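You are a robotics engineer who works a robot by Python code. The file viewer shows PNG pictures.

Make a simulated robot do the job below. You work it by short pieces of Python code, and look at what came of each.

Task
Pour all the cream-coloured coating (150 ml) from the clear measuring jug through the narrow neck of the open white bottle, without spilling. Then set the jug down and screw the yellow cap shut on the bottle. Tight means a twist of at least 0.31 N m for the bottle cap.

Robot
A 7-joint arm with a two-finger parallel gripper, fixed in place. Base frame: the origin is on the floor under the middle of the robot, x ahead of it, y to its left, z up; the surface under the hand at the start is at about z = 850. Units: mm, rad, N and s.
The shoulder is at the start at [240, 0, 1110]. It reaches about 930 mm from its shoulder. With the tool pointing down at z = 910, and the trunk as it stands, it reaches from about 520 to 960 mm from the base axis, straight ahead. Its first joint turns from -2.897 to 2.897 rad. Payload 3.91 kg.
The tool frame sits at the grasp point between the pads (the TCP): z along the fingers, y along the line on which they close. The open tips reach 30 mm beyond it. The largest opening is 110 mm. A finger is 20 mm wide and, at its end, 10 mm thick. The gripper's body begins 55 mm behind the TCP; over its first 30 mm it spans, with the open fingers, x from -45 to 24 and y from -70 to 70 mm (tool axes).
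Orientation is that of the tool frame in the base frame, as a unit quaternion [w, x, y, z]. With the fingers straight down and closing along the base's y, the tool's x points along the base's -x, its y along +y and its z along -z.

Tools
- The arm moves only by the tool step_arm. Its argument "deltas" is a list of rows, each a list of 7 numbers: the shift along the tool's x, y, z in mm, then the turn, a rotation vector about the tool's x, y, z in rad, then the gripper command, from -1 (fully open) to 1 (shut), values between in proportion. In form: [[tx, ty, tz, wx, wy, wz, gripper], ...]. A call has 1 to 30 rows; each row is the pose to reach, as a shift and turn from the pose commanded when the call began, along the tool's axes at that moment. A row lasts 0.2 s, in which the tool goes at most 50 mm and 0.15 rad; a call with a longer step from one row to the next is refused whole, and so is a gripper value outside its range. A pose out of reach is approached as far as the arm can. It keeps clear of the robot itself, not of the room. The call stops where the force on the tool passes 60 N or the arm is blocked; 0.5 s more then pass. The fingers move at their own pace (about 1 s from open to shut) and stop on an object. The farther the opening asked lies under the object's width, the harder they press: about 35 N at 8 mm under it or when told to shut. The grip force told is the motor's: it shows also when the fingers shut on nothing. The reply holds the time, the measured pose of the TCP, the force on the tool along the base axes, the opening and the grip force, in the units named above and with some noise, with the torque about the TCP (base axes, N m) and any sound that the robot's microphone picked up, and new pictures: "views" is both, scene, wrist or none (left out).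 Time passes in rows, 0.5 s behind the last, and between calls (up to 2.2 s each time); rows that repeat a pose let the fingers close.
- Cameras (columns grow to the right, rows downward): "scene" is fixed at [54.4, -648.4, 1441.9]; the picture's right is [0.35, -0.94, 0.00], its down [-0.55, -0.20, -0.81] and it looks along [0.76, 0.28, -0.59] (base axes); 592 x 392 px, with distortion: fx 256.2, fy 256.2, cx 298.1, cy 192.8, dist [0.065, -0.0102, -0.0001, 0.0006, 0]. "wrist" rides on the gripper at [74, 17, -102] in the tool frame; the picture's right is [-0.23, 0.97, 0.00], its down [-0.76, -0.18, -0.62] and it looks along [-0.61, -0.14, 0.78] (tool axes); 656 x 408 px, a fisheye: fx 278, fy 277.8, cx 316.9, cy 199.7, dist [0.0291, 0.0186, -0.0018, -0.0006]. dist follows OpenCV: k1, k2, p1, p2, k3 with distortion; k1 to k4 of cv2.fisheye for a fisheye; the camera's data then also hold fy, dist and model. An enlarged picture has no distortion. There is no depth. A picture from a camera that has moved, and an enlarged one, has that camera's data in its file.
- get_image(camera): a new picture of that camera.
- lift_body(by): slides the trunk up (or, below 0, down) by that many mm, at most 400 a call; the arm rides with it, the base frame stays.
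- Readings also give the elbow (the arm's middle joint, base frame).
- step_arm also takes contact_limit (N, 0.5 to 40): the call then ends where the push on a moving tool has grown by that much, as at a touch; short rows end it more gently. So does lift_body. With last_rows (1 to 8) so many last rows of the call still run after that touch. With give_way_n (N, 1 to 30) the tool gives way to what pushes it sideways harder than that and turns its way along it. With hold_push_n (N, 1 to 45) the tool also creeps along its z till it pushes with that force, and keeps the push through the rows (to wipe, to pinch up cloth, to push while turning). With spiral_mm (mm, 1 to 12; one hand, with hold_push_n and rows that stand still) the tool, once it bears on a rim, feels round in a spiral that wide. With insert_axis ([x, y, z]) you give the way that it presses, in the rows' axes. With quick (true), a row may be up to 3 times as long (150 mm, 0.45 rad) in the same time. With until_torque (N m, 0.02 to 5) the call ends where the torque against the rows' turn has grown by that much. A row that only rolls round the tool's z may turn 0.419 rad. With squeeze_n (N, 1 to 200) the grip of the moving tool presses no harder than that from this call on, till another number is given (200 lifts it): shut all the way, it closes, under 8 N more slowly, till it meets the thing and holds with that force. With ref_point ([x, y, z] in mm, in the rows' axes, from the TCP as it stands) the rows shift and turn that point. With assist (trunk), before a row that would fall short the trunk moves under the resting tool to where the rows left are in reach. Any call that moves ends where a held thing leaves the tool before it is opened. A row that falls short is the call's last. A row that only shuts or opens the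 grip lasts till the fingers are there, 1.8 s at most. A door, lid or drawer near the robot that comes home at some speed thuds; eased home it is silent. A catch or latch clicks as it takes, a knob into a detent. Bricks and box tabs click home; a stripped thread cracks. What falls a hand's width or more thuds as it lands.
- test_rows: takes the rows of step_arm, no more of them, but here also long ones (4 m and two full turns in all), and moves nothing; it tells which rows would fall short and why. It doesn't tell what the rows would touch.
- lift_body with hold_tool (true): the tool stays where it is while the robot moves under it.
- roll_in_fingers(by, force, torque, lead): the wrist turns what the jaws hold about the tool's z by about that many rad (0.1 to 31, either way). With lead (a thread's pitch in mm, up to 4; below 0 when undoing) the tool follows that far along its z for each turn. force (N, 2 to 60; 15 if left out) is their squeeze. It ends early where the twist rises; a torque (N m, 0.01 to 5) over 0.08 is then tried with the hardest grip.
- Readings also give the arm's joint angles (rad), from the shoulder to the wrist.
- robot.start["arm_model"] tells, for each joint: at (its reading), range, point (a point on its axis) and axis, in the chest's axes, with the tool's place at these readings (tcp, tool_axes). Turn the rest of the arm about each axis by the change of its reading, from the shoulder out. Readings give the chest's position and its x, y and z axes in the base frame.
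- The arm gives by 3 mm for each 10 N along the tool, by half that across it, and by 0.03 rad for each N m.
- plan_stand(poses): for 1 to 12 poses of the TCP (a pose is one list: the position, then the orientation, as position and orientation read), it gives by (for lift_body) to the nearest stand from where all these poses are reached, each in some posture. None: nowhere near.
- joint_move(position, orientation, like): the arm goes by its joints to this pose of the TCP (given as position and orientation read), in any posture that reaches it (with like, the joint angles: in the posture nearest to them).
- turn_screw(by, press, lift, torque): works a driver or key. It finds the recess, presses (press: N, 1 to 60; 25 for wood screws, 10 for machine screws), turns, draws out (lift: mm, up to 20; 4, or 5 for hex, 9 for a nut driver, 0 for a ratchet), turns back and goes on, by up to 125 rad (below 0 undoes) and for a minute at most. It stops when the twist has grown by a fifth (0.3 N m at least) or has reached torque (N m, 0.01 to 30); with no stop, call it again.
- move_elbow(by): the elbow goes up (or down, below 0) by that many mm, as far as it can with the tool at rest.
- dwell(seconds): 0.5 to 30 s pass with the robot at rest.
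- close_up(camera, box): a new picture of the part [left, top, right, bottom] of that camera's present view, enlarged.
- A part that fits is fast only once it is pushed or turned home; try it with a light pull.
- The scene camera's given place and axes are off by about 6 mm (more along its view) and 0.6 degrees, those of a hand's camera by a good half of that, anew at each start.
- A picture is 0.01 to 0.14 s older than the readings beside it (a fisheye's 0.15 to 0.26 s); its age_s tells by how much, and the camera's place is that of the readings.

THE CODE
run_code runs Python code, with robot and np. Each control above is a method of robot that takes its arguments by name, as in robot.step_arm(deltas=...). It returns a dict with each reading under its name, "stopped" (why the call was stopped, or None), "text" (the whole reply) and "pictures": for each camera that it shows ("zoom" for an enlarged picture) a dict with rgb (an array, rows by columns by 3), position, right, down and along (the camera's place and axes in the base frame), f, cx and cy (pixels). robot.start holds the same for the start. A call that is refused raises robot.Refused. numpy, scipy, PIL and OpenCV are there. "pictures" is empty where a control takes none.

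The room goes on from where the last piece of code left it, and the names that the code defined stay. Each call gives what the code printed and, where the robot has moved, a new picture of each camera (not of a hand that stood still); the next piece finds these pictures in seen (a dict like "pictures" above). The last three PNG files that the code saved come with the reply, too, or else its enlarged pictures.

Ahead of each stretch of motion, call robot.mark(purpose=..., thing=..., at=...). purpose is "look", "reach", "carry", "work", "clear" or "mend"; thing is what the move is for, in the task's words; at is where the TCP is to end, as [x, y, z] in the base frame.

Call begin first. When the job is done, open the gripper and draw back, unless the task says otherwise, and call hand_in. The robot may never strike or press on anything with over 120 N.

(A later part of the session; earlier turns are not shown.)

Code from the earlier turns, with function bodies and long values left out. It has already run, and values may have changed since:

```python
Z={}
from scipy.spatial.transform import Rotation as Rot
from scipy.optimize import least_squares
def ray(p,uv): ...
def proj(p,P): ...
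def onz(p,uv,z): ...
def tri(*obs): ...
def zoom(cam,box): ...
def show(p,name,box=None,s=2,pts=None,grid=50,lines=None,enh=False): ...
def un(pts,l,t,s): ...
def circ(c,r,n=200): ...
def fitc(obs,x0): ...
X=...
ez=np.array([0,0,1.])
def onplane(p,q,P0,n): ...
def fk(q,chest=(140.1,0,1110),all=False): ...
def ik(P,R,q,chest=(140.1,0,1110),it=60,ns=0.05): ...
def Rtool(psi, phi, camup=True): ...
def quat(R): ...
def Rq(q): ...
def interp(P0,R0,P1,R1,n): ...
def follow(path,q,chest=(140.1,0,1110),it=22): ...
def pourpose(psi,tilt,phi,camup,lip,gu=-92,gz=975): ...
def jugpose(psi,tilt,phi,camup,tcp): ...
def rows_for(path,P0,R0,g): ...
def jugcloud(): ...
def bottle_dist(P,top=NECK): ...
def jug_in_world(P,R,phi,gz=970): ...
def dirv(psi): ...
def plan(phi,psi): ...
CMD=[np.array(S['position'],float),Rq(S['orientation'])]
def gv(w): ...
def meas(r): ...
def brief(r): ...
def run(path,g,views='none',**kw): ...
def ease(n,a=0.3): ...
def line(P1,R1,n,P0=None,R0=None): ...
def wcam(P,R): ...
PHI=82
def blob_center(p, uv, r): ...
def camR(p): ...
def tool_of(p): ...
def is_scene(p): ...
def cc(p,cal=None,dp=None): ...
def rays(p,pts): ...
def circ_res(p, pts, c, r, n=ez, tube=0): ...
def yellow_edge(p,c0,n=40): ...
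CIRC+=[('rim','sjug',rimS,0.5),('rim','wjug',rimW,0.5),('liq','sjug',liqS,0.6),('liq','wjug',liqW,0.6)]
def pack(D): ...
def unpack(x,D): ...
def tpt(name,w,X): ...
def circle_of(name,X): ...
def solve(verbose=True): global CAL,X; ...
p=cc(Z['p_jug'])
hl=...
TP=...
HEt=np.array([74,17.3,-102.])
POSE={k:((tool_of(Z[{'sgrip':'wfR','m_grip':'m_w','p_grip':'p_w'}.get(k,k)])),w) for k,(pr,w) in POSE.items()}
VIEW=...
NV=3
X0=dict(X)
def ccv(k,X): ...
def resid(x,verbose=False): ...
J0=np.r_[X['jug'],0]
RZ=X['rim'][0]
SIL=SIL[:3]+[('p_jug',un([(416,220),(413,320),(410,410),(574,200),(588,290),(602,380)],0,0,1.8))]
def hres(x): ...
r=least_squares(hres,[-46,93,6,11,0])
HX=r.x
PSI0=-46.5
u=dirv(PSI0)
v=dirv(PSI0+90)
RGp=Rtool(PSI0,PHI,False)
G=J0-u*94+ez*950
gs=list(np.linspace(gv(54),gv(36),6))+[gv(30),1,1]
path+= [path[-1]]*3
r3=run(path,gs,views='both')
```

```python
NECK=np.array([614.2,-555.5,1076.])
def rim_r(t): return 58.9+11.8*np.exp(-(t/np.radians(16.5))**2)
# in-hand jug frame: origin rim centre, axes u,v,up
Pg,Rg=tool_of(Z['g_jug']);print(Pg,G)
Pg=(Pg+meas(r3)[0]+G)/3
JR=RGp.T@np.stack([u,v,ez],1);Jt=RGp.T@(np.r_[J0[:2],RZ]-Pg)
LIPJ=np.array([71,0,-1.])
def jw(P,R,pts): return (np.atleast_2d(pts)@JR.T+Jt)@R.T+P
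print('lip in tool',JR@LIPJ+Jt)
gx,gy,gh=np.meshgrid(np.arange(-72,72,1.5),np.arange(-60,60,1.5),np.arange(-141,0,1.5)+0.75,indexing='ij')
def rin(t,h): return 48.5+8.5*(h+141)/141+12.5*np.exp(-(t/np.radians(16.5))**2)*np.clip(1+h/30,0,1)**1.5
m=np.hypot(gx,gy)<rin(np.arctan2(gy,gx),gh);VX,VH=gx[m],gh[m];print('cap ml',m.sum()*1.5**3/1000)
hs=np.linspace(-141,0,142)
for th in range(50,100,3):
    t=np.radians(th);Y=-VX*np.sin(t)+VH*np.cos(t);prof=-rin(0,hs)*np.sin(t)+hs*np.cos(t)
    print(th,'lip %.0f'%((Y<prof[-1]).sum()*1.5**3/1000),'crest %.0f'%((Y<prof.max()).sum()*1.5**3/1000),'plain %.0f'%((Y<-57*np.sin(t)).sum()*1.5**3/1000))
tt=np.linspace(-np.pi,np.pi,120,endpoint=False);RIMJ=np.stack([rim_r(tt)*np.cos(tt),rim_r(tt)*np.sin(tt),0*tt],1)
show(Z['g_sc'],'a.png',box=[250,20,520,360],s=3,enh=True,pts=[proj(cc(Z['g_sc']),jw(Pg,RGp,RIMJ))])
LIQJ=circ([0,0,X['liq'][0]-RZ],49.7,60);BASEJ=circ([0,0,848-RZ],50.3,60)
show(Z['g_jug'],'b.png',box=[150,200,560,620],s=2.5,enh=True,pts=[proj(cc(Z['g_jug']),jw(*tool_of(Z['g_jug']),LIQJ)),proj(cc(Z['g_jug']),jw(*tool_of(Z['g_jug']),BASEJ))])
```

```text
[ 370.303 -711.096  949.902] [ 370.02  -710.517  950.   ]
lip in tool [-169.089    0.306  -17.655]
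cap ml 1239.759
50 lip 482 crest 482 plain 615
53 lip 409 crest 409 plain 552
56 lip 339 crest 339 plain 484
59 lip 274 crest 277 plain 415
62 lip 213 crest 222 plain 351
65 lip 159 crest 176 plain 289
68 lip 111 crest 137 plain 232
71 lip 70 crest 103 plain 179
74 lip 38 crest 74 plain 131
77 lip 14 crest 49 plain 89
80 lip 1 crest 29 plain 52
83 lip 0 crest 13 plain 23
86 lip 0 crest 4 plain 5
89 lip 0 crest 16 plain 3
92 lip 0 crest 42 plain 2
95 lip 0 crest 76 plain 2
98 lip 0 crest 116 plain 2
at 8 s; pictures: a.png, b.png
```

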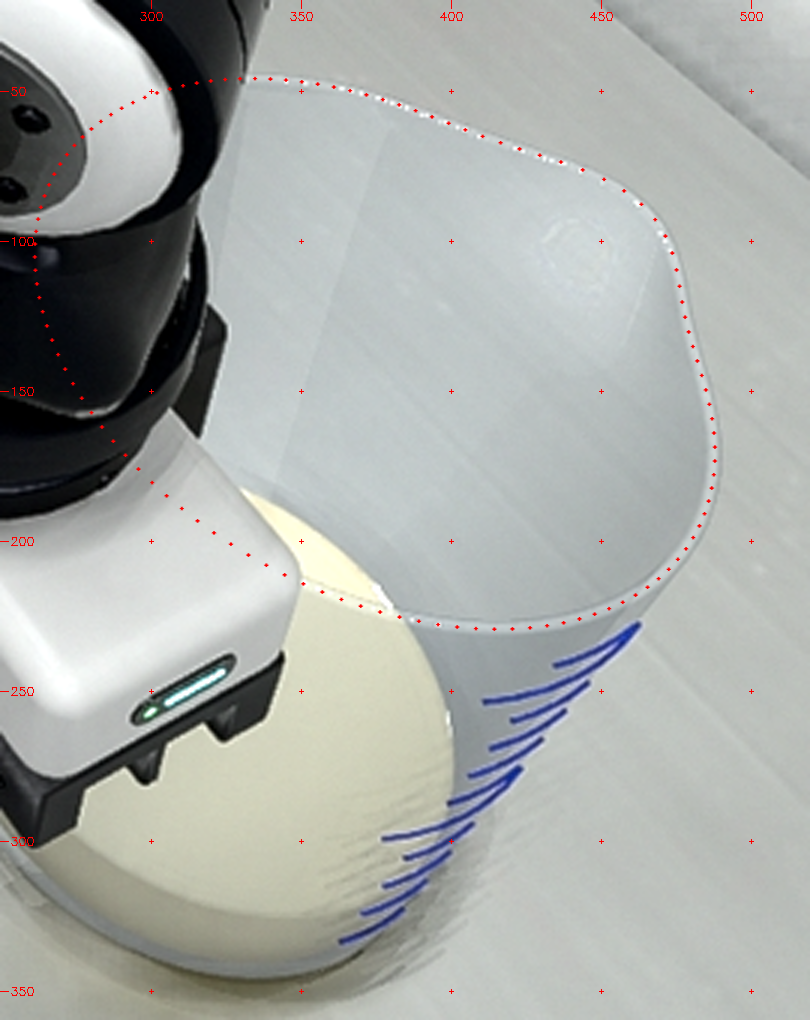

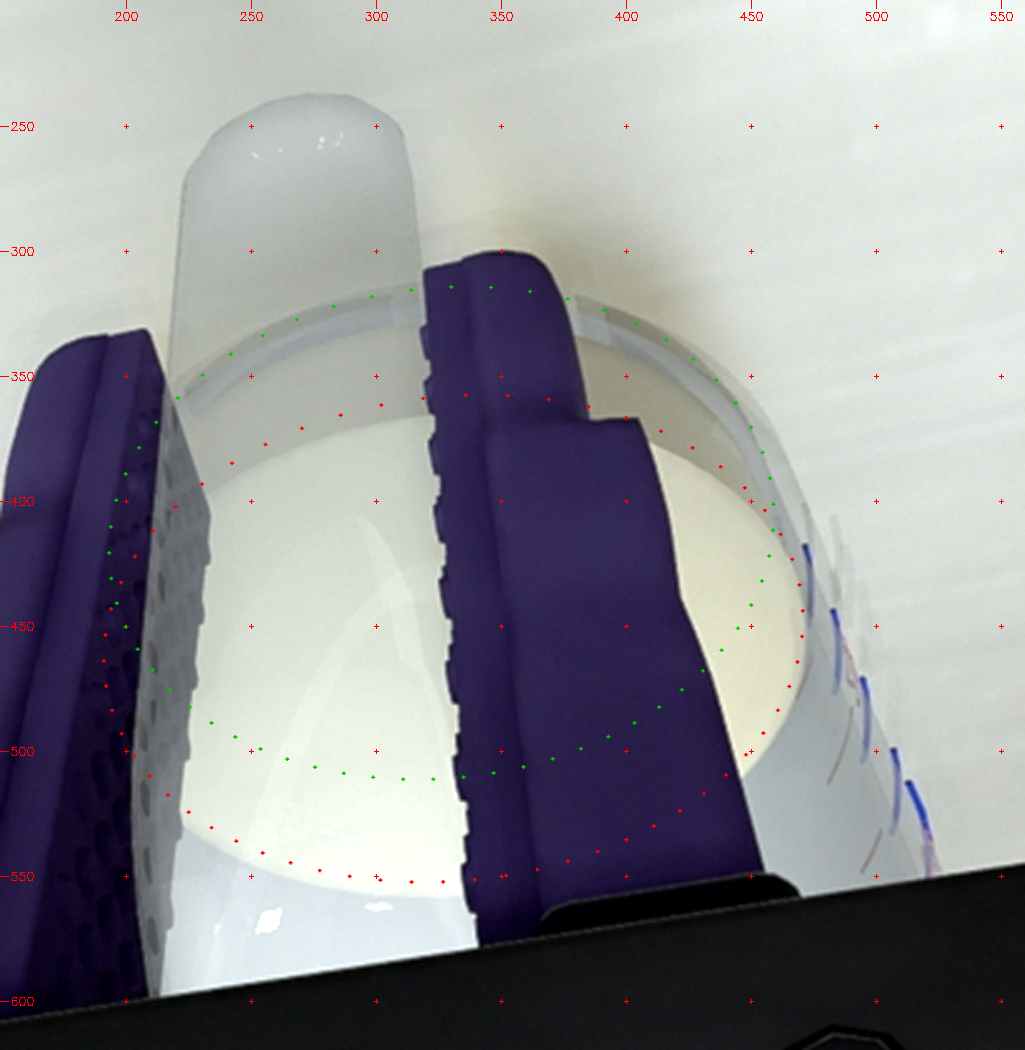

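```python
def Rjug(psi,tilt):
    return Rot.from_rotvec(dirv(psi+90)*np.radians(tilt)).as_matrix()@np.stack([dirv(psi),dirv(psi+90),ez],1)
def tool_for(psi,tilt,lip):
    R=Rjug(psi,tilt)@JR.T;return lip-R@(JR@LIPJ+Jt),R
hh,t2=np.meshgrid(np.linspace(-144,0,37),np.linspace(-np.pi,np.pi,90,endpoint=False))
ro=rin(t2,np.clip(hh,-141,0))+2.5;JP=np.stack([ro*np.cos(t2),ro*np.sin(t2),hh],-1).reshape(-1,3)
def bottle_dist(P):
    top=NECK;r=np.hypot(P[:,0]-top[0],P[:,1]-top[1]);h=P[:,2]-top[2]
    hs=np.linspace(-229,0,230);rs=np.interp(hs,[-229,-75,-58,-24,-18,-15,-14,0],[43.5,43.5,40,20,22,22,19,19])
    return np.hypot(np.maximum(r[:,None]-rs[None],0),h[:,None]-hs[None]).min()
from scipy.interpolate import CubicSpline,PchipInterpolator
def carry_fn(psi):
    P1,R1=tool_for(psi,52,NECK+ez*26-dirv(psi)*16)
    W0=G-205*RGp[:,2];W1=P1-205*R1[:,2]
    sk=[0,0.15,0.35,0.55,0.8,1]
    ps=PchipInterpolator(sk,PSI0+(psi-PSI0)*np.array([0,0.02,0.28,0.62,0.95,1]))
    tl=PchipInterpolator(sk,[0,0,4,15,37,52])
    fr=PchipInterpolator(sk,np.array([[0,0,0],[0,0.06,0.22],[0.06,0.3,0.6],[0.24,0.55,0.9],[0.66,0.8,1.06],[1,1,1]]))
    def f(s):
        R=Rjug(float(ps(s)),float(tl(s)))@JR.T;W=W0+(W1-W0)*fr(s);return W+205*R[:,2],R
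    return f
for psi in (62,68,74):
    f=carry_fn(psi);path=[f(s) for s in np.linspace(0.05,1,20)]
    print(psi,[round(bottle_dist(jw(P,R,JP))) for P,R in path],[round(jw(P,R,JP)[:,2].min()) for P,R in path[:8]])
    pp=[tool_for(psi,t,NECK+ez*12-dirv(psi)*5) for t in (60,68,76,84,92,100,108,116,124)]
    print([round(bottle_dist(jw(P,R,JP)),1) for P,R in pp])
    print(robot.test_rows(deltas=rows_for(path+pp,CMD[0],CMD[1],1))['text'])
    Q,w=follow(path+pp,r3['joint angles'],(141.4,1.1,1110.2));print(w,Q[[4,9,14,19,22,25,28]].round(2))
```

```text
62 [182, 179, 174, 163, 141, 117, 96, 81, 72, 70, 70, 71, 71, 67, 62, 55, 48, 39, 32, 25] [862, 876, 892, 909, 927, 943, 957, 970]
[np.float64(11.6), np.float64(11.4), np.float64(11.3), np.float64(11.1), np.float64(11.0), np.float64(10.8), np.float64(10.7), np.float64(10.7), np.float64(10.6)]
every row is in reach
(np.float64(3.639754730461873e-13), np.float64(7.183267709392757e-16)) [[ 1.    1.77  1.59  0.8  -1.62 -1.66 -1.2 ]
 [ 0.86  1.89  1.5   0.88 -1.84 -1.8  -2.  ]
 [ 0.77  1.88  1.35  0.74 -1.89 -1.6  -2.54]
 [ 0.76  1.83  1.14  0.47 -1.85 -1.43 -2.4 ]
 [ 0.4   1.58  0.92  1.04 -1.94 -1.16 -2.49]
 [ 0.29  1.31  0.72  1.27 -2.04 -0.99 -2.37]
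 [ 0.33  1.01  0.46  1.39 -2.18 -0.94 -2.14]]
68 [182, 178, 174, 162, 140, 115, 94, 79, 71, 69, 71, 73, 72, 68, 62, 54, 47, 40, 32, 25] [862, 876, 892, 909, 927, 943, 957, 970]
[np.float64(11.6), np.float64(11.4), np.float64(11.3), np.float64(11.1), np.float64(11.0), np.float64(10.8), np.float64(10.7), np.float64(10.7), np.float64(10.6)]
every row is in reach
(np.float64(6.148555841259604e-13), np.float64(7.595775059206207e-16)) [[ 1.    1.78  1.59  0.8  -1.62 -1.66 -1.22]
 [ 0.86  1.89  1.5   0.88 -1.84 -1.79 -2.06]
 [ 0.77  1.89  1.36  0.74 -1.86 -1.58 -2.62]
 [ 0.77  1.83  1.16  0.46 -1.81 -1.38 -2.47]
 [ 0.37  1.59  0.96  1.1  -1.88 -1.07 -2.6 ]
 [ 0.23  1.32  0.8   1.37 -1.97 -0.86 -2.47]
 [ 0.26  0.99  0.55  1.51 -2.13 -0.79 -2.18]]
74 [181, 178, 174, 161, 138, 112, 91, 77, 70, 69, 72, 75, 73, 69, 61, 53, 45, 39, 32, 25] [862, 876, 892, 909, 927, 943, 957, 970]
[np.float64(11.6), np.float64(11.4), np.float64(11.3), np.float64(11.1), np.float64(11.0), np.float64(10.8), np.float64(10.7), np.float64(10.7), np.float64(10.6)]
every row is in reach
(np.float64(3.410605131648481e-13), np.float64(6.027778680223402e-16)) [[ 1.    1.78  1.59  0.8  -1.62 -1.66 -1.23]
 [ 0.86  1.89  1.5   0.88 -1.83 -1.79 -2.11]
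 [ 0.77  1.89  1.37  0.74 -1.84 -1.55 -2.7 ]
 [ 0.77  1.84  1.19  0.45 -1.77 -1.34 -2.55]
 [ 0.34  1.6   1.01  1.16 -1.81 -0.99 -2.72]
 [ 0.16  1.34  0.89  1.46 -1.89 -0.71 -2.59]
 [ 0.18  0.98  0.66  1.61 -2.08 -0.63 -2.23]]
at 8 s; pictures: scene, wrist
```

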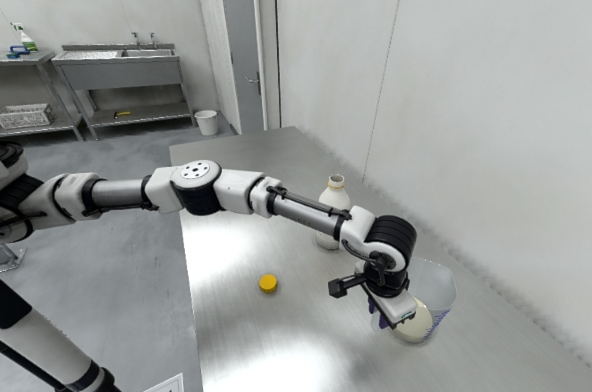

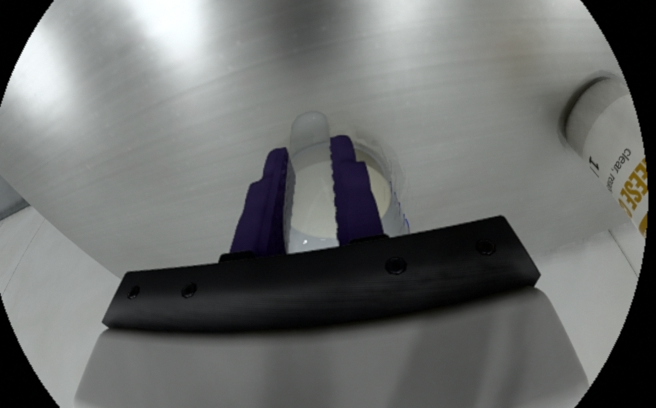

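```python
PSI=68
P1,R1=tool_for(PSI,52,NECK+ez*26-dirv(PSI)*16)
robot.mark(purpose='carry',thing='measuring jug',at=[float(x) for x in P1])
r4=robot.lift_body(by=50);brief(r4)
CMD[0]=CMD[0]+ez*50
Z['l_jug']=zoom('wrist',[215,55,445,255]);Z['l_sc']=zoom('scene',[335,225,480,350])
Pl,Rl=tool_of(Z['l_jug']);print(Pl,CMD[0],Rot.from_matrix(Rl@CMD[1].T).as_rotvec())
show(Z['l_sc'],'a.png',box=[220,0,520,360],s=3,enh=True,pts=[proj(cc(Z['l_sc']),jw(Pl,Rl,RIMJ))])
show(Z['l_jug'],'b.png',box=[150,200,560,620],s=2.5,enh=True,pts=[proj(cc(Z['l_jug']),jw(Pl,Rl,LIQJ)),proj(cc(Z['l_jug']),jw(Pl,Rl,BASEJ))])
```

```text
{'time_s': 9.3, 'stopped': None, 'position': [371.0, -710.7, 998.8], 'orientation': [0.061, 0.395, 0.916, -0.026], 'force': [0.3, -0.2, -3.1], 'wrist_torque': [0.21, 0.19, 0.03], 'opening': 21.8, 'grasp_force': 34.9, 'joint angles': [1.065, 1.665, 1.656, 0.695, -1.592, -1.511, -0.944], 'chest position': [141.3, -0.5, 1160.4]}
[ 370.211 -710.448 1000.559] [ 370.02  -710.517 1000.   ] [ 0.005  0.008 -0.001]
at 9 s; pictures: scene, wrist, a.png, b.png
```

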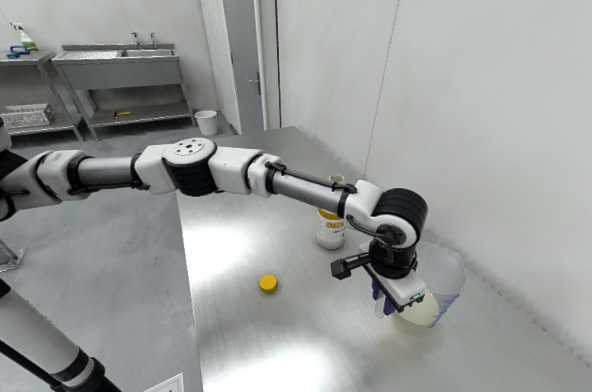

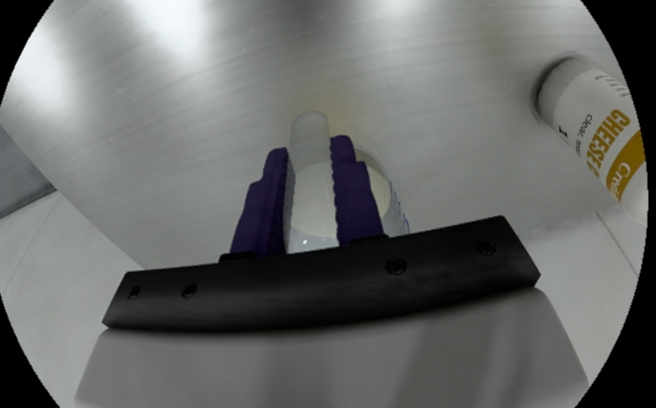

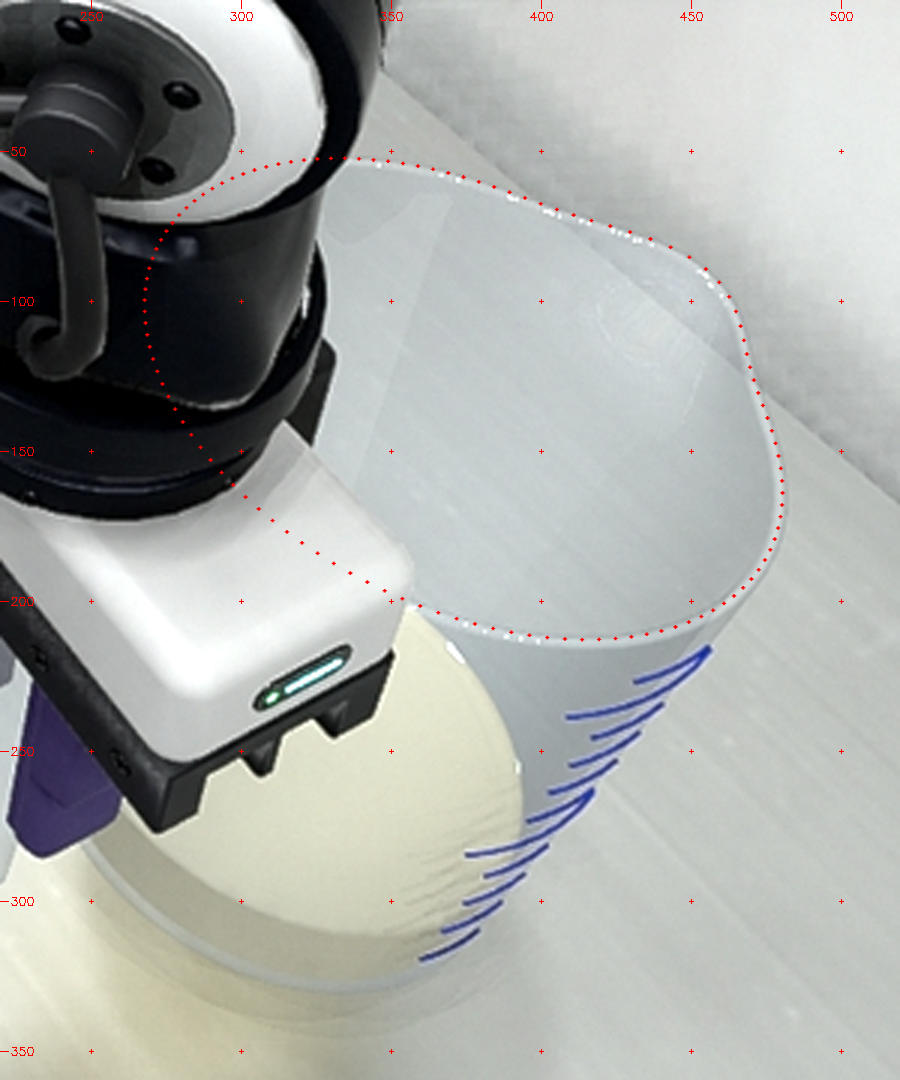

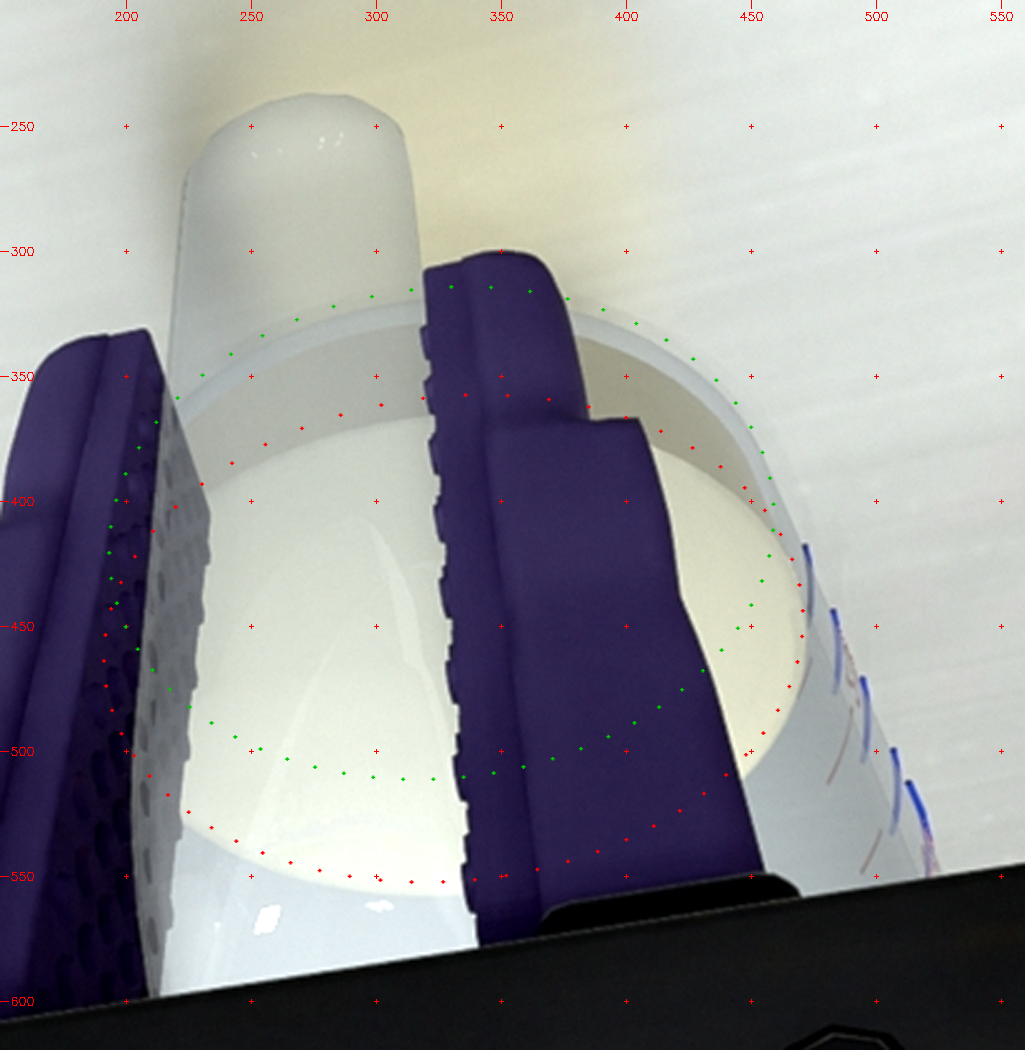

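```python
PSI=72
def carry_fn(psi,Pa,Ra,tilt=52,lip=None):
    P1,R1=tool_for(psi,tilt,NECK+ez*26-dirv(psi)*16 if lip is None else lip)
    W0=Pa-205*Ra[:,2];W1=P1-205*R1[:,2]
    sk=[0,0.25,0.5,0.78,1]
    ps=CubicSpline(sk,PSI0+(psi-PSI0)*np.array([0,0.27,0.6,0.92,1]))
    tl=PchipInterpolator(sk,np.array([0,3,14,35,52])*tilt/52)
    fr=CubicSpline(sk,np.array([[0,0,0],[0.05,0.26,0.5],[0.23,0.54,0.87],[0.63,0.8,1.06],[1,1,1]]))
    def f(s):
        R=Rjug(float(ps(s)),float(tl(s)))@JR.T;W=W0+(W1-W0)*fr(s);return W+205*R[:,2],R
    return f
fc=carry_fn(PSI,CMD[0].copy(),CMD[1].copy());path=[fc(s) for s in ease(28,0.3)]
print([round(bottle_dist(jw(P,R,JP))) for P,R in path])
pp=[tool_for(PSI,t,NECK+ez*12-dirv(PSI)*5) for t in (60,68,76,84,92,100,108,116,124)]
t=robot.test_rows(deltas=rows_for(path[1::2]+pp,CMD[0],CMD[1],1))['text'];print(t)
rw=np.array(rows_for(path,CMD[0],CMD[1],1));print(np.linalg.norm(np.diff(rw[:,:3],axis=0),axis=1).max(),max(np.linalg.norm(Rot.from_matrix(a[1].T@b[1]).as_rotvec()) for a,b in zip(path,path[1:])))
if 'every row' in t and min(bottle_dist(jw(P,R,JP)) for P,R in path)>20:
    robot.mark(purpose='carry',thing='measuring jug',at=[float(x) for x in path[-1][0]])
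    r5=run(path+[path[-1]]*2,1,views='both')
    Z['c_sc']=zoom('scene',[295,110,435,215]);Z['c_w']=zoom('wrist',[215,55,445,255])
    Pl,Rl=tool_of(Z['c_w'])
    show(Z['c_sc'],'a.png',s=2.2,enh=True,pts=[proj(cc(Z['c_sc']),jw(Pl,Rl,RIMJ)),proj(cc(Z['c_sc']),circ(NECK,19,30))])
    show(Z['c_w'],'b.png',box=[150,200,560,620],s=2.5,enh=True,pts=[proj(cc(Z['c_w']),jw(Pl,Rl,BASEJ))])
```

```text
[184, 180, 174, 165, 153, 138, 122, 106, 90, 79, 72, 69, 69, 70, 72, 72, 70, 66, 61, 54, 46, 40, 36, 32, 29, 27, 26, 25]
every row is in reach
23.41302220617532 0.13364745979926024
{'time_s': 15.6, 'stopped': None, 'position': [568.8, -698.8, 1207.0], 'orientation': [-0.302, -0.545, 0.75, -0.222], 'force': [0.6, -0.4, -1.5], 'wrist_torque': [-0.04, -0.01, -0.01], 'opening': 21.8, 'grasp_force': 34.7, 'joint angles': [0.646, 1.772, 1.299, 0.686, -1.873, -1.23, -2.597], 'chest position': [141.0, -0.3, 1160.4]}
  >> mean force: [0.03, 0.03, -3.38]
  >> joints allow a turn about the tool's z of: [5.585, -0.349]
  err [ 0.63  -0.645  0.241] [-0.002 -0.003  0.002]
at 16 s; pictures: scene, wrist, a.png, b.png
```

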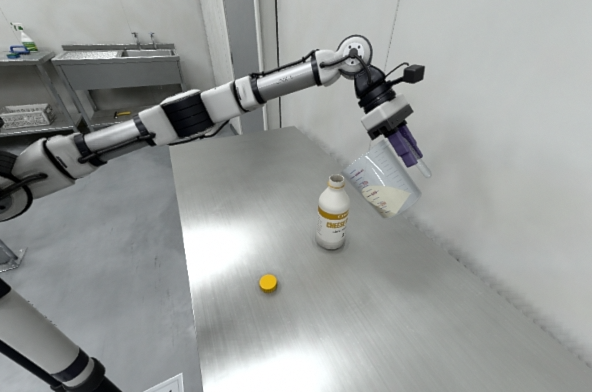

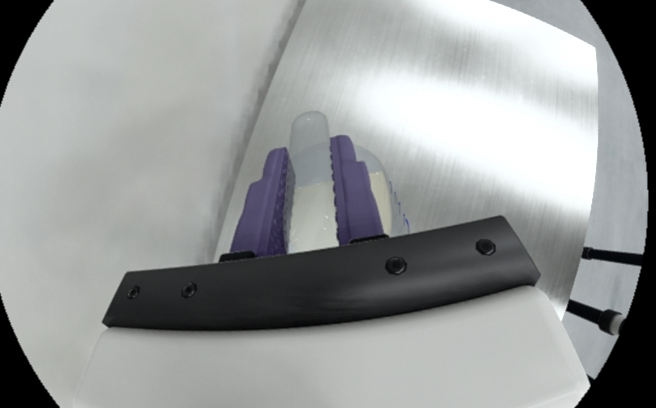

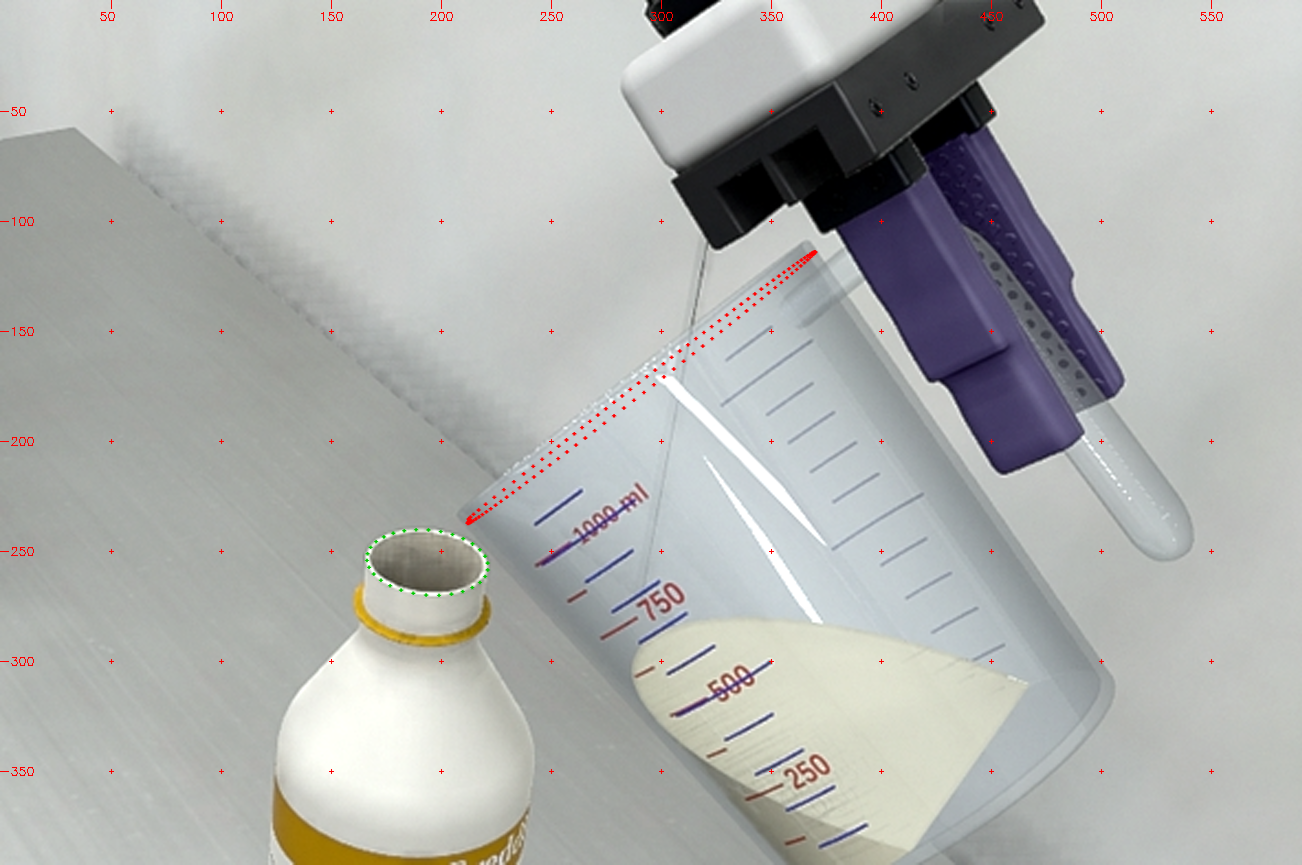

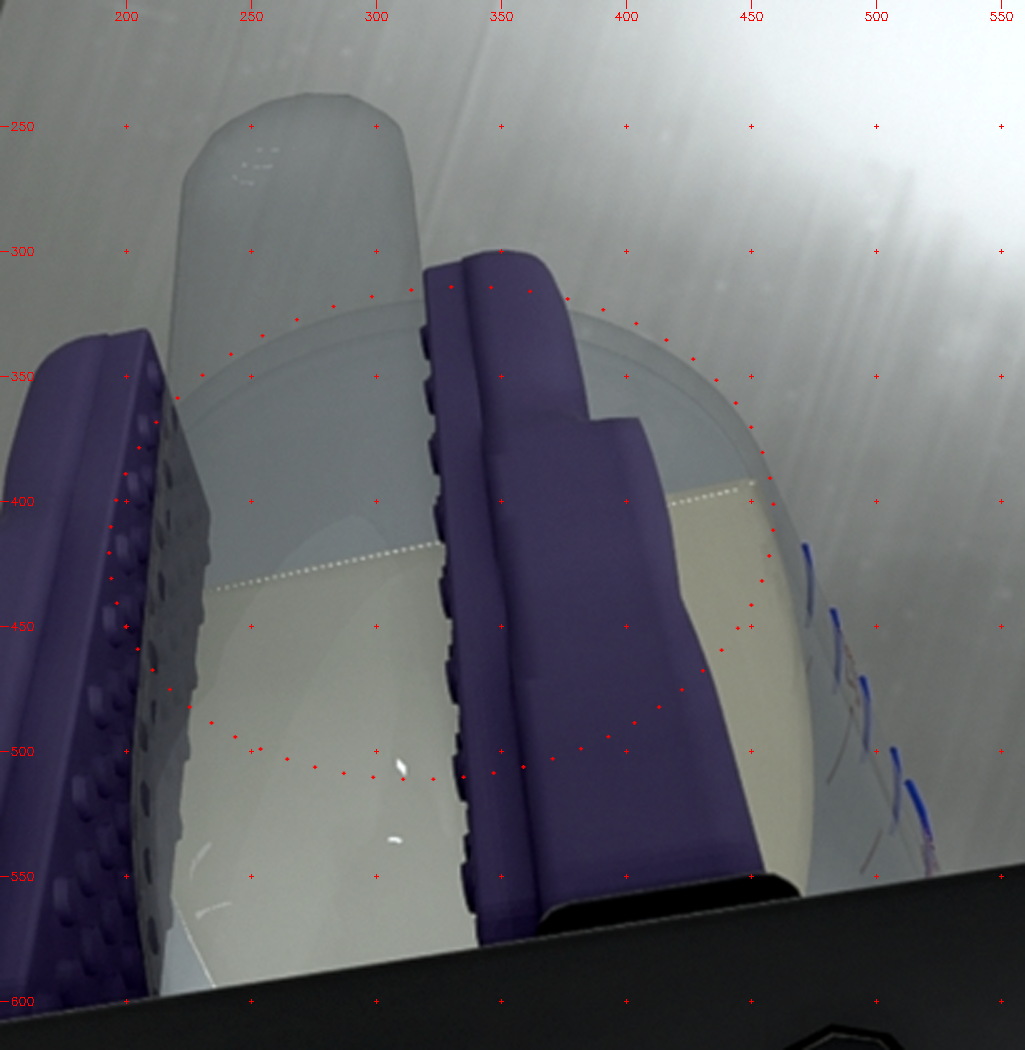

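```python
Z['c_grip']=zoom('scene',[355,90,435,182]);Z['c_lip']=zoom('scene',[320,130,400,195])
POSE['c_grip']=((Pl,Rl),21.8)
p=cc(Z['c_grip'])
pts=np.array([Pl+Rl@tpt(n,21.8,X) for n in ('s++','s+','s-','s--','t++','t+-','t--','t-+')])
print(proj(p,pts).round(1),Pl,meas(r5)[0],CMD[0])
show(Z['c_grip'],'a.png',box=[120,0,480,393],s=3,enh=True,pts=[proj(p,pts)],grid=20)
show(Z['c_lip'],'b.png',box=[60,0,520,393],s=2.8,enh=True,grid=20)
```

```text
[[286.2 139.6]
 [304.4 125.4]
 [344.8  93.9]
 [360.1  82.1]
 [396.3 309.3]
 [412.2 289.7]
 [374.9 305.5]
 [358.4 325. ]] [ 567.146 -698.496 1205.469] [ 568.8 -698.8 1207. ] [ 568.17  -698.155 1206.759]
at 16 s; pictures: a.png, b.png
```

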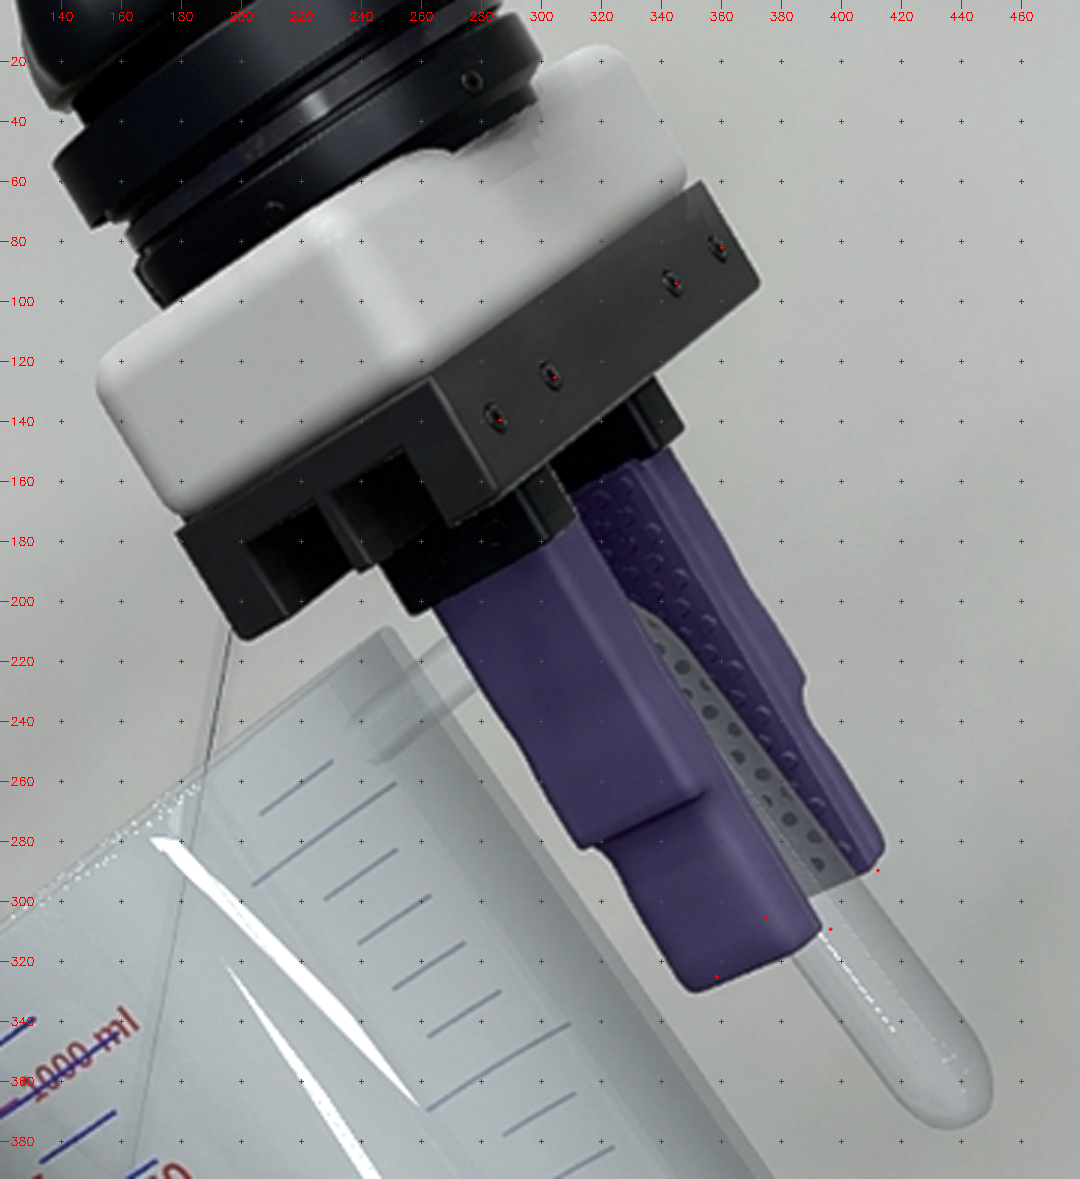

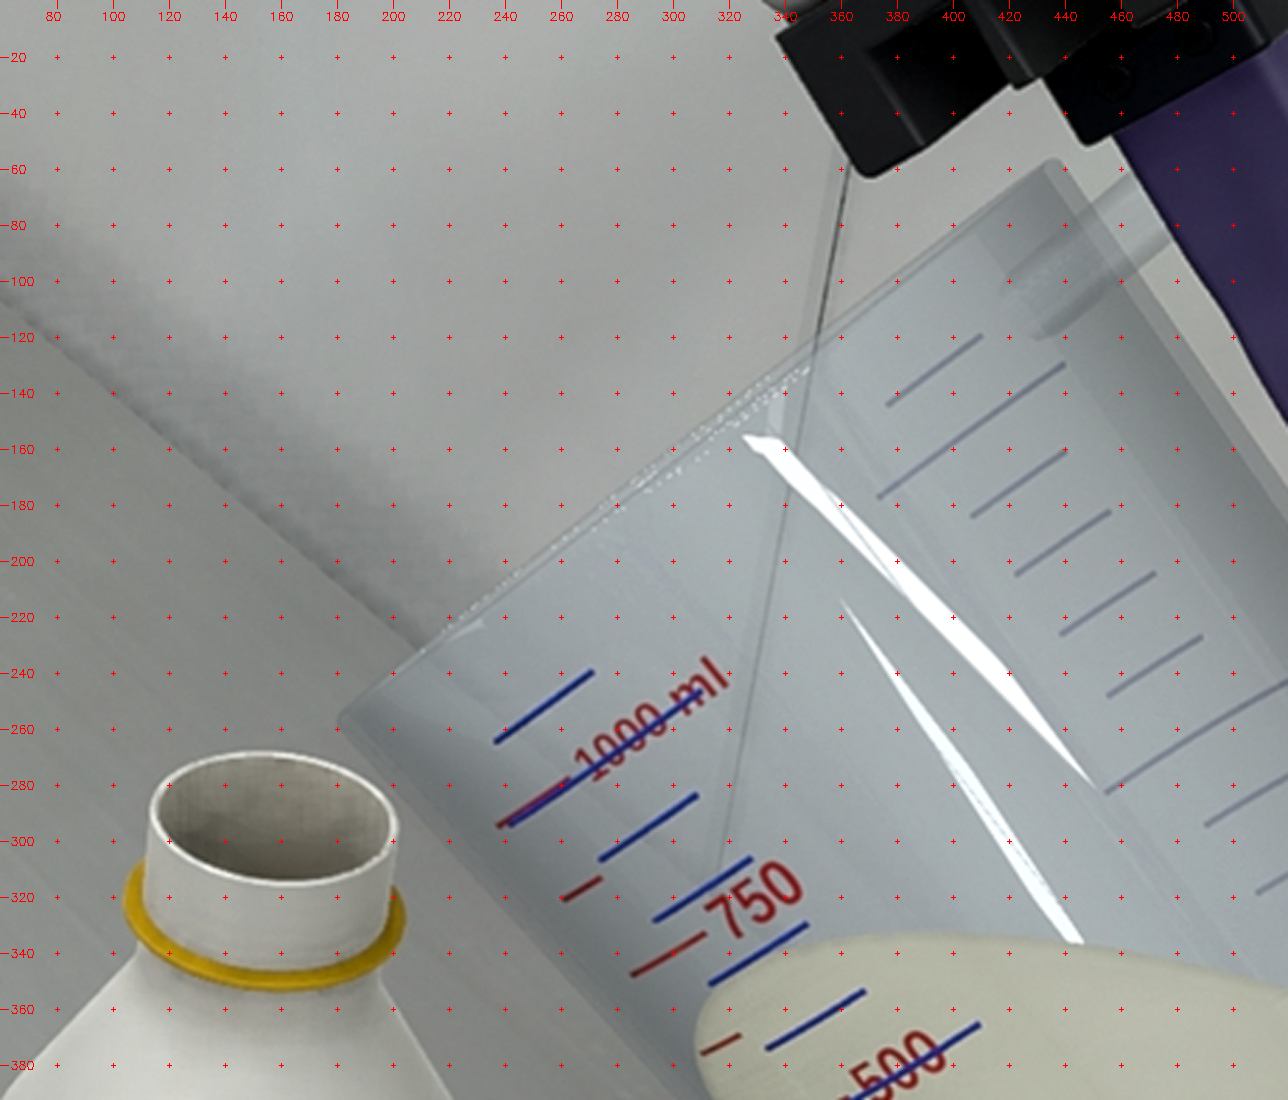

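```python
VIEW.update({'c_grip':3,'c_lip':3});X0=dict(X);X0['dp']=np.r_[X['dp'],np.zeros(6)];X0['dg']=np.zeros(6)
Pc=(Pl+meas(r5)[0]+CMD[0])/3;POSE['c_grip']=((Pc,Rl),21.8)
TP+=[('c_grip',n,un([q],120,0,3)) for n,q in (('s++',(496,417)),('s+',(551,375)),('s-',(673,283)),('s--',(719,248)))]
rimtop=un([(345,706),(420,651),(520,574),(620,498),(720,421),(815,348),(900,279),(980,212),(1043,162)],60,0,2.8)
ends=un([(337,720),(1063,163)],60,0,2.8)
from scipy.spatial import ConvexHull
_res0=resid
def rim_hull_res(X):
    d=X['dp'][18:24];Rd=Rot.from_rotvec(d[3:]*1e-3).as_matrix();o=Pc+Rl@HEt;P=o+d[:3]+Rd@(Pc-o);R=Rd@Rl
    Rg2=Rot.from_rotvec(X['dg'][3:]*1e-3).as_matrix()@RGp
    rr=rim_r(tt)-58.9+X['rim'][1]
    W=np.r_[X['jug'],X['rim'][0]]+np.outer(rr*np.cos(tt),u)+np.outer(rr*np.sin(tt),v)
    W=((W-Pg-X['dg'][:3])@Rg2)@R.T+P
    p=cc(Z['c_lip'],X['cal']);uv=proj(p,W);sc_=np.linalg.norm(W.mean(0)-p['position'])/p['f']
    H=ConvexHull(uv).equations
    return np.array([(H[:,:2]@q+H[:,2]).max()*sc_-1.2 for q in np.vstack([rimtop,ends])])
def resid(x,verbose=False):
    X=unpack(x,X0);e=rim_hull_res(X)
    if verbose: print('hull',e.round(2))
    return np.r_[_res0(x,False),e/0.5,X['dg']/[0.6,0.6,0.6,2,2,3]]
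solve()
```

```text
hull [ 0.71  0.07 -0.16 -0.5  -0.65 -0.71 -0.27  0.52  1.14  0.39  0.03]

cal [ 2.4  2.6 -3.2 -4.5  5.2 -1.6  2.2  0.4  2.5  4.9  2.5 -1.1] +- [1.  1.  0.8 1.5 1.8 0.9 0.2 0.4 0.6 1.6 1.2 1.3]
cap [ 402.2 -444.5  863.9   21.7] +- [0.5 0.5 0.9 0.1]
jug [ 434.9 -778.8] +- [0.5 0.6]
rim [992.8  59. ] +- [0.8 0.2]
liq [871.6  49.6] +- [1.  0.2]
bot [ 614.3 -555.7] +- [0.7 0.5]
neck [1076.9   19. ] +- [0.8 0.1]
ring [1060.2   20.6] +- [0.8 0.1]
band [990.4  43.1] +- [1.  0.5]
scr [ 23.1 -64.6  25.1  45.8] +- [0.3 0.6 0.2 0.3]
tip [ 9.6  0.8 29.8] +- [0.1 0.2 0.5]
dp [-0.3 -0.2 -0.4 -0.5 -0.1  0.4  0.7  0.7  0.5  1.6  0.2 -0.1 -0.1 -0.6  0.6 -0.5 -0.8 -0.1 -0.1  0.2 -0.3  0.2  0.3 -0.1] +- [0.5 0.5 0.4 0.8 0.8 0.8 0.4 0.4 0.4 0.9 0.8 0.8 0.4 0.5 0.5 0.9 1.  1.  0.5 0.4 0.4 1.  1.  1. ]
dg [-0.2 -0.  -0.5 -0.6  0.5 -0.5] +- [0.5 0.6 0.5 1.9 1.9 3. ]
at 16 s; pictures: none, as the robot has not moved
```

```python
NECK=np.r_[X['bot'],X['neck'][0]];J0=np.r_[X['jug'],0];RZ=X['rim'][0]
Pg2=Pg+X['dg'][:3];Jt=RGp.T@(np.r_[J0[:2],RZ]-Pg2);LIPJ=np.array([70.5,0,0.])
lip0=jw(CMD[0],CMD[1],LIPJ)[0];print(lip0-NECK)
LIP=NECK+ez*11-dirv(PSI)*5
path=[tool_for(PSI,52+11*s,lip0+(LIP-lip0)*s) for s in ease(12,0.4)]
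print([round(bottle_dist(jw(P,R,JP)),1) for P,R in path])
robot.mark(purpose='work',thing='measuring jug',at=[float(x) for x in tool_for(PSI,105,LIP)[0]])
r6=run(path,1)
def pourview(name,box=[312,140,392,200],s=2.2,marks=True):
    p=zoom('scene',box);Z[name]=p
    pts=None
    if marks:
        L=jw(CMD[0],CMD[1],LIPJ)[0]
        pts=[proj(cc(p),L),proj(cc(p),NECK),proj(cc(p),np.r_[L[:2],NECK[2]])]
    show(p,name+'.png',s=s,pts=pts,grid=0)
pourview('p63')
```

```text
[ -4.696 -13.212  26.762]
[np.float64(24.7), np.float64(23.8), np.float64(22.5), np.float64(21.0), np.float64(19.3), np.float64(17.6), np.float64(15.8), np.float64(13.9), np.float64(12.2), np.float64(10.8), np.float64(10.0), np.float64(9.7)]
{'time_s': 18.4, 'stopped': None, 'position': [578.6, -669.6, 1215.3], 'orientation': [-0.374, -0.524, 0.716, -0.271], 'force': [0.2, 1.2, -3.9], 'wrist_torque': [-0.02, -0.01, -0.01], 'opening': 21.8, 'grasp_force': 34.9, 'joint angles': [0.426, 1.66, 1.21, 1.021, -1.871, -1.054, -2.667], 'chest position': [140.2, -0.4, 1167.1]}
  >> joints allow a turn about the tool's z of: [5.585, -0.349]
  err [ 0.427 -0.99   0.304] [0.001 0.004 0.005]
at 19 s; pictures: scene, wrist, p63.png
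```

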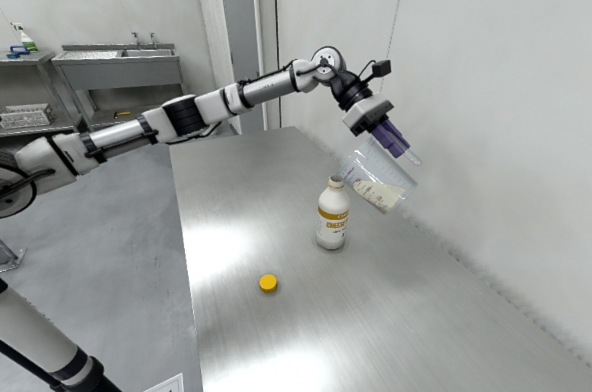

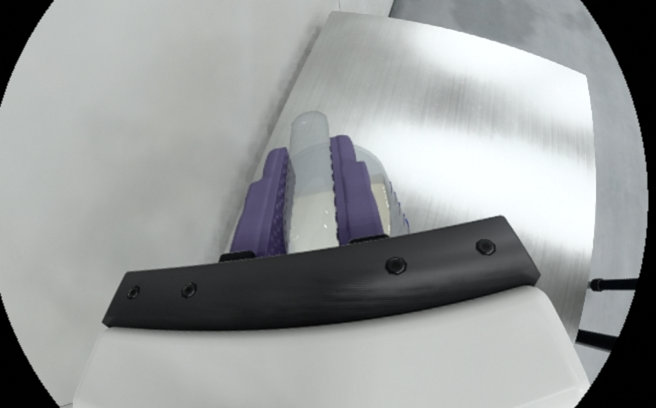

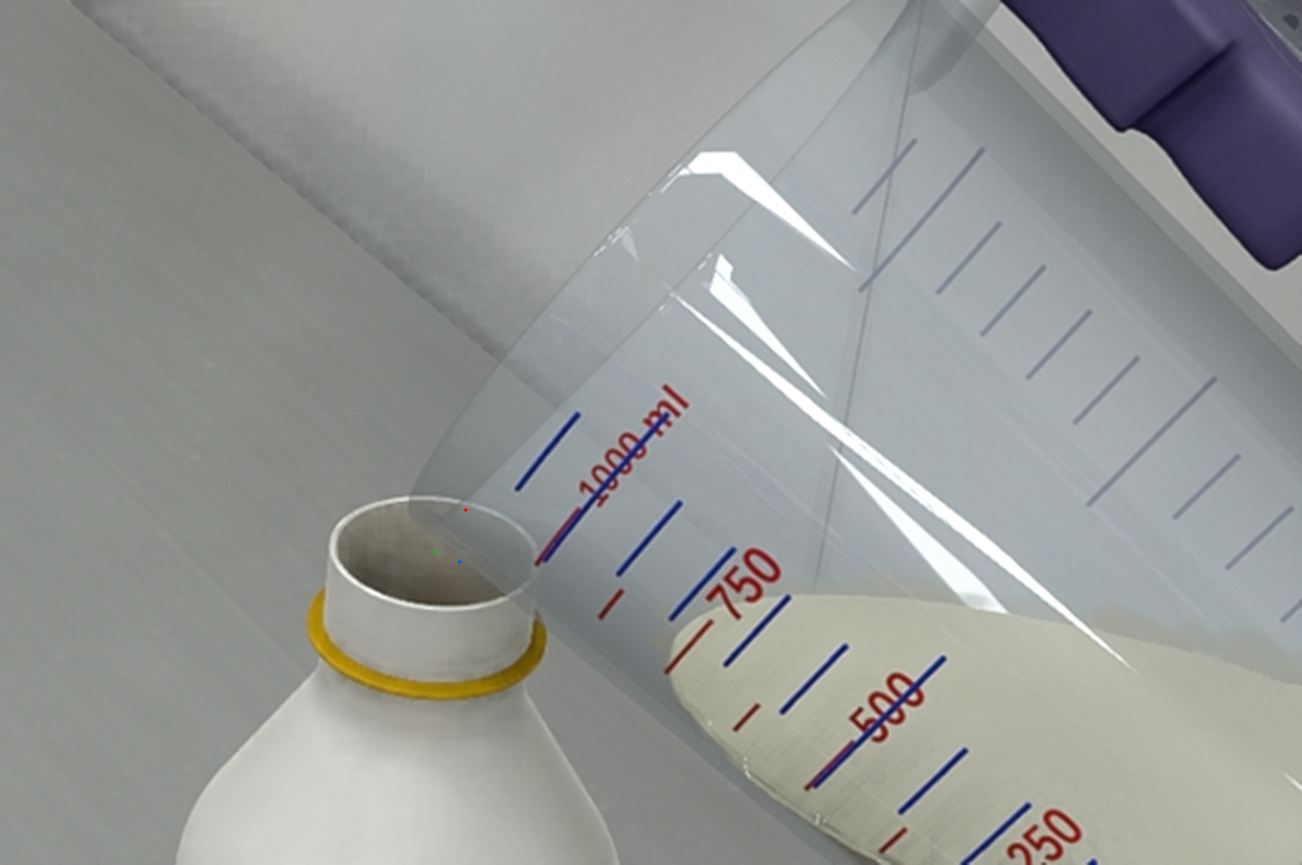

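```python
Z['p63b']=zoom('scene',[322,160,372,193]);w=robot.get_image(camera='wrist')['pictures']['wrist']
Pl,Rl=tool_of(w);print(Pl,CMD[0],Rot.from_matrix(Rl@CMD[1].T).as_rotvec(),jw(Pl,Rl,LIPJ)-NECK)
p=cc(Z['p63b'])
show(Z['p63b'],'a.png',s=2.2,enh=True,grid=0)
show(Z['p63b'],'b.png',s=2.2,enh=True,grid=0,pts=[proj(p,jw(CMD[0],CMD[1],RIMJ)),proj(p,circ(NECK,19,30)),proj(p,jw(CMD[0],CMD[1],LIPJ))])
```

```text
[ 577.396 -668.875 1215.068] [ 578.173 -668.61  1214.996] [0.002 0.004 0.004] [[-3.282 -4.622 11.154]]
at 19 s; pictures: a.png, b.png
```

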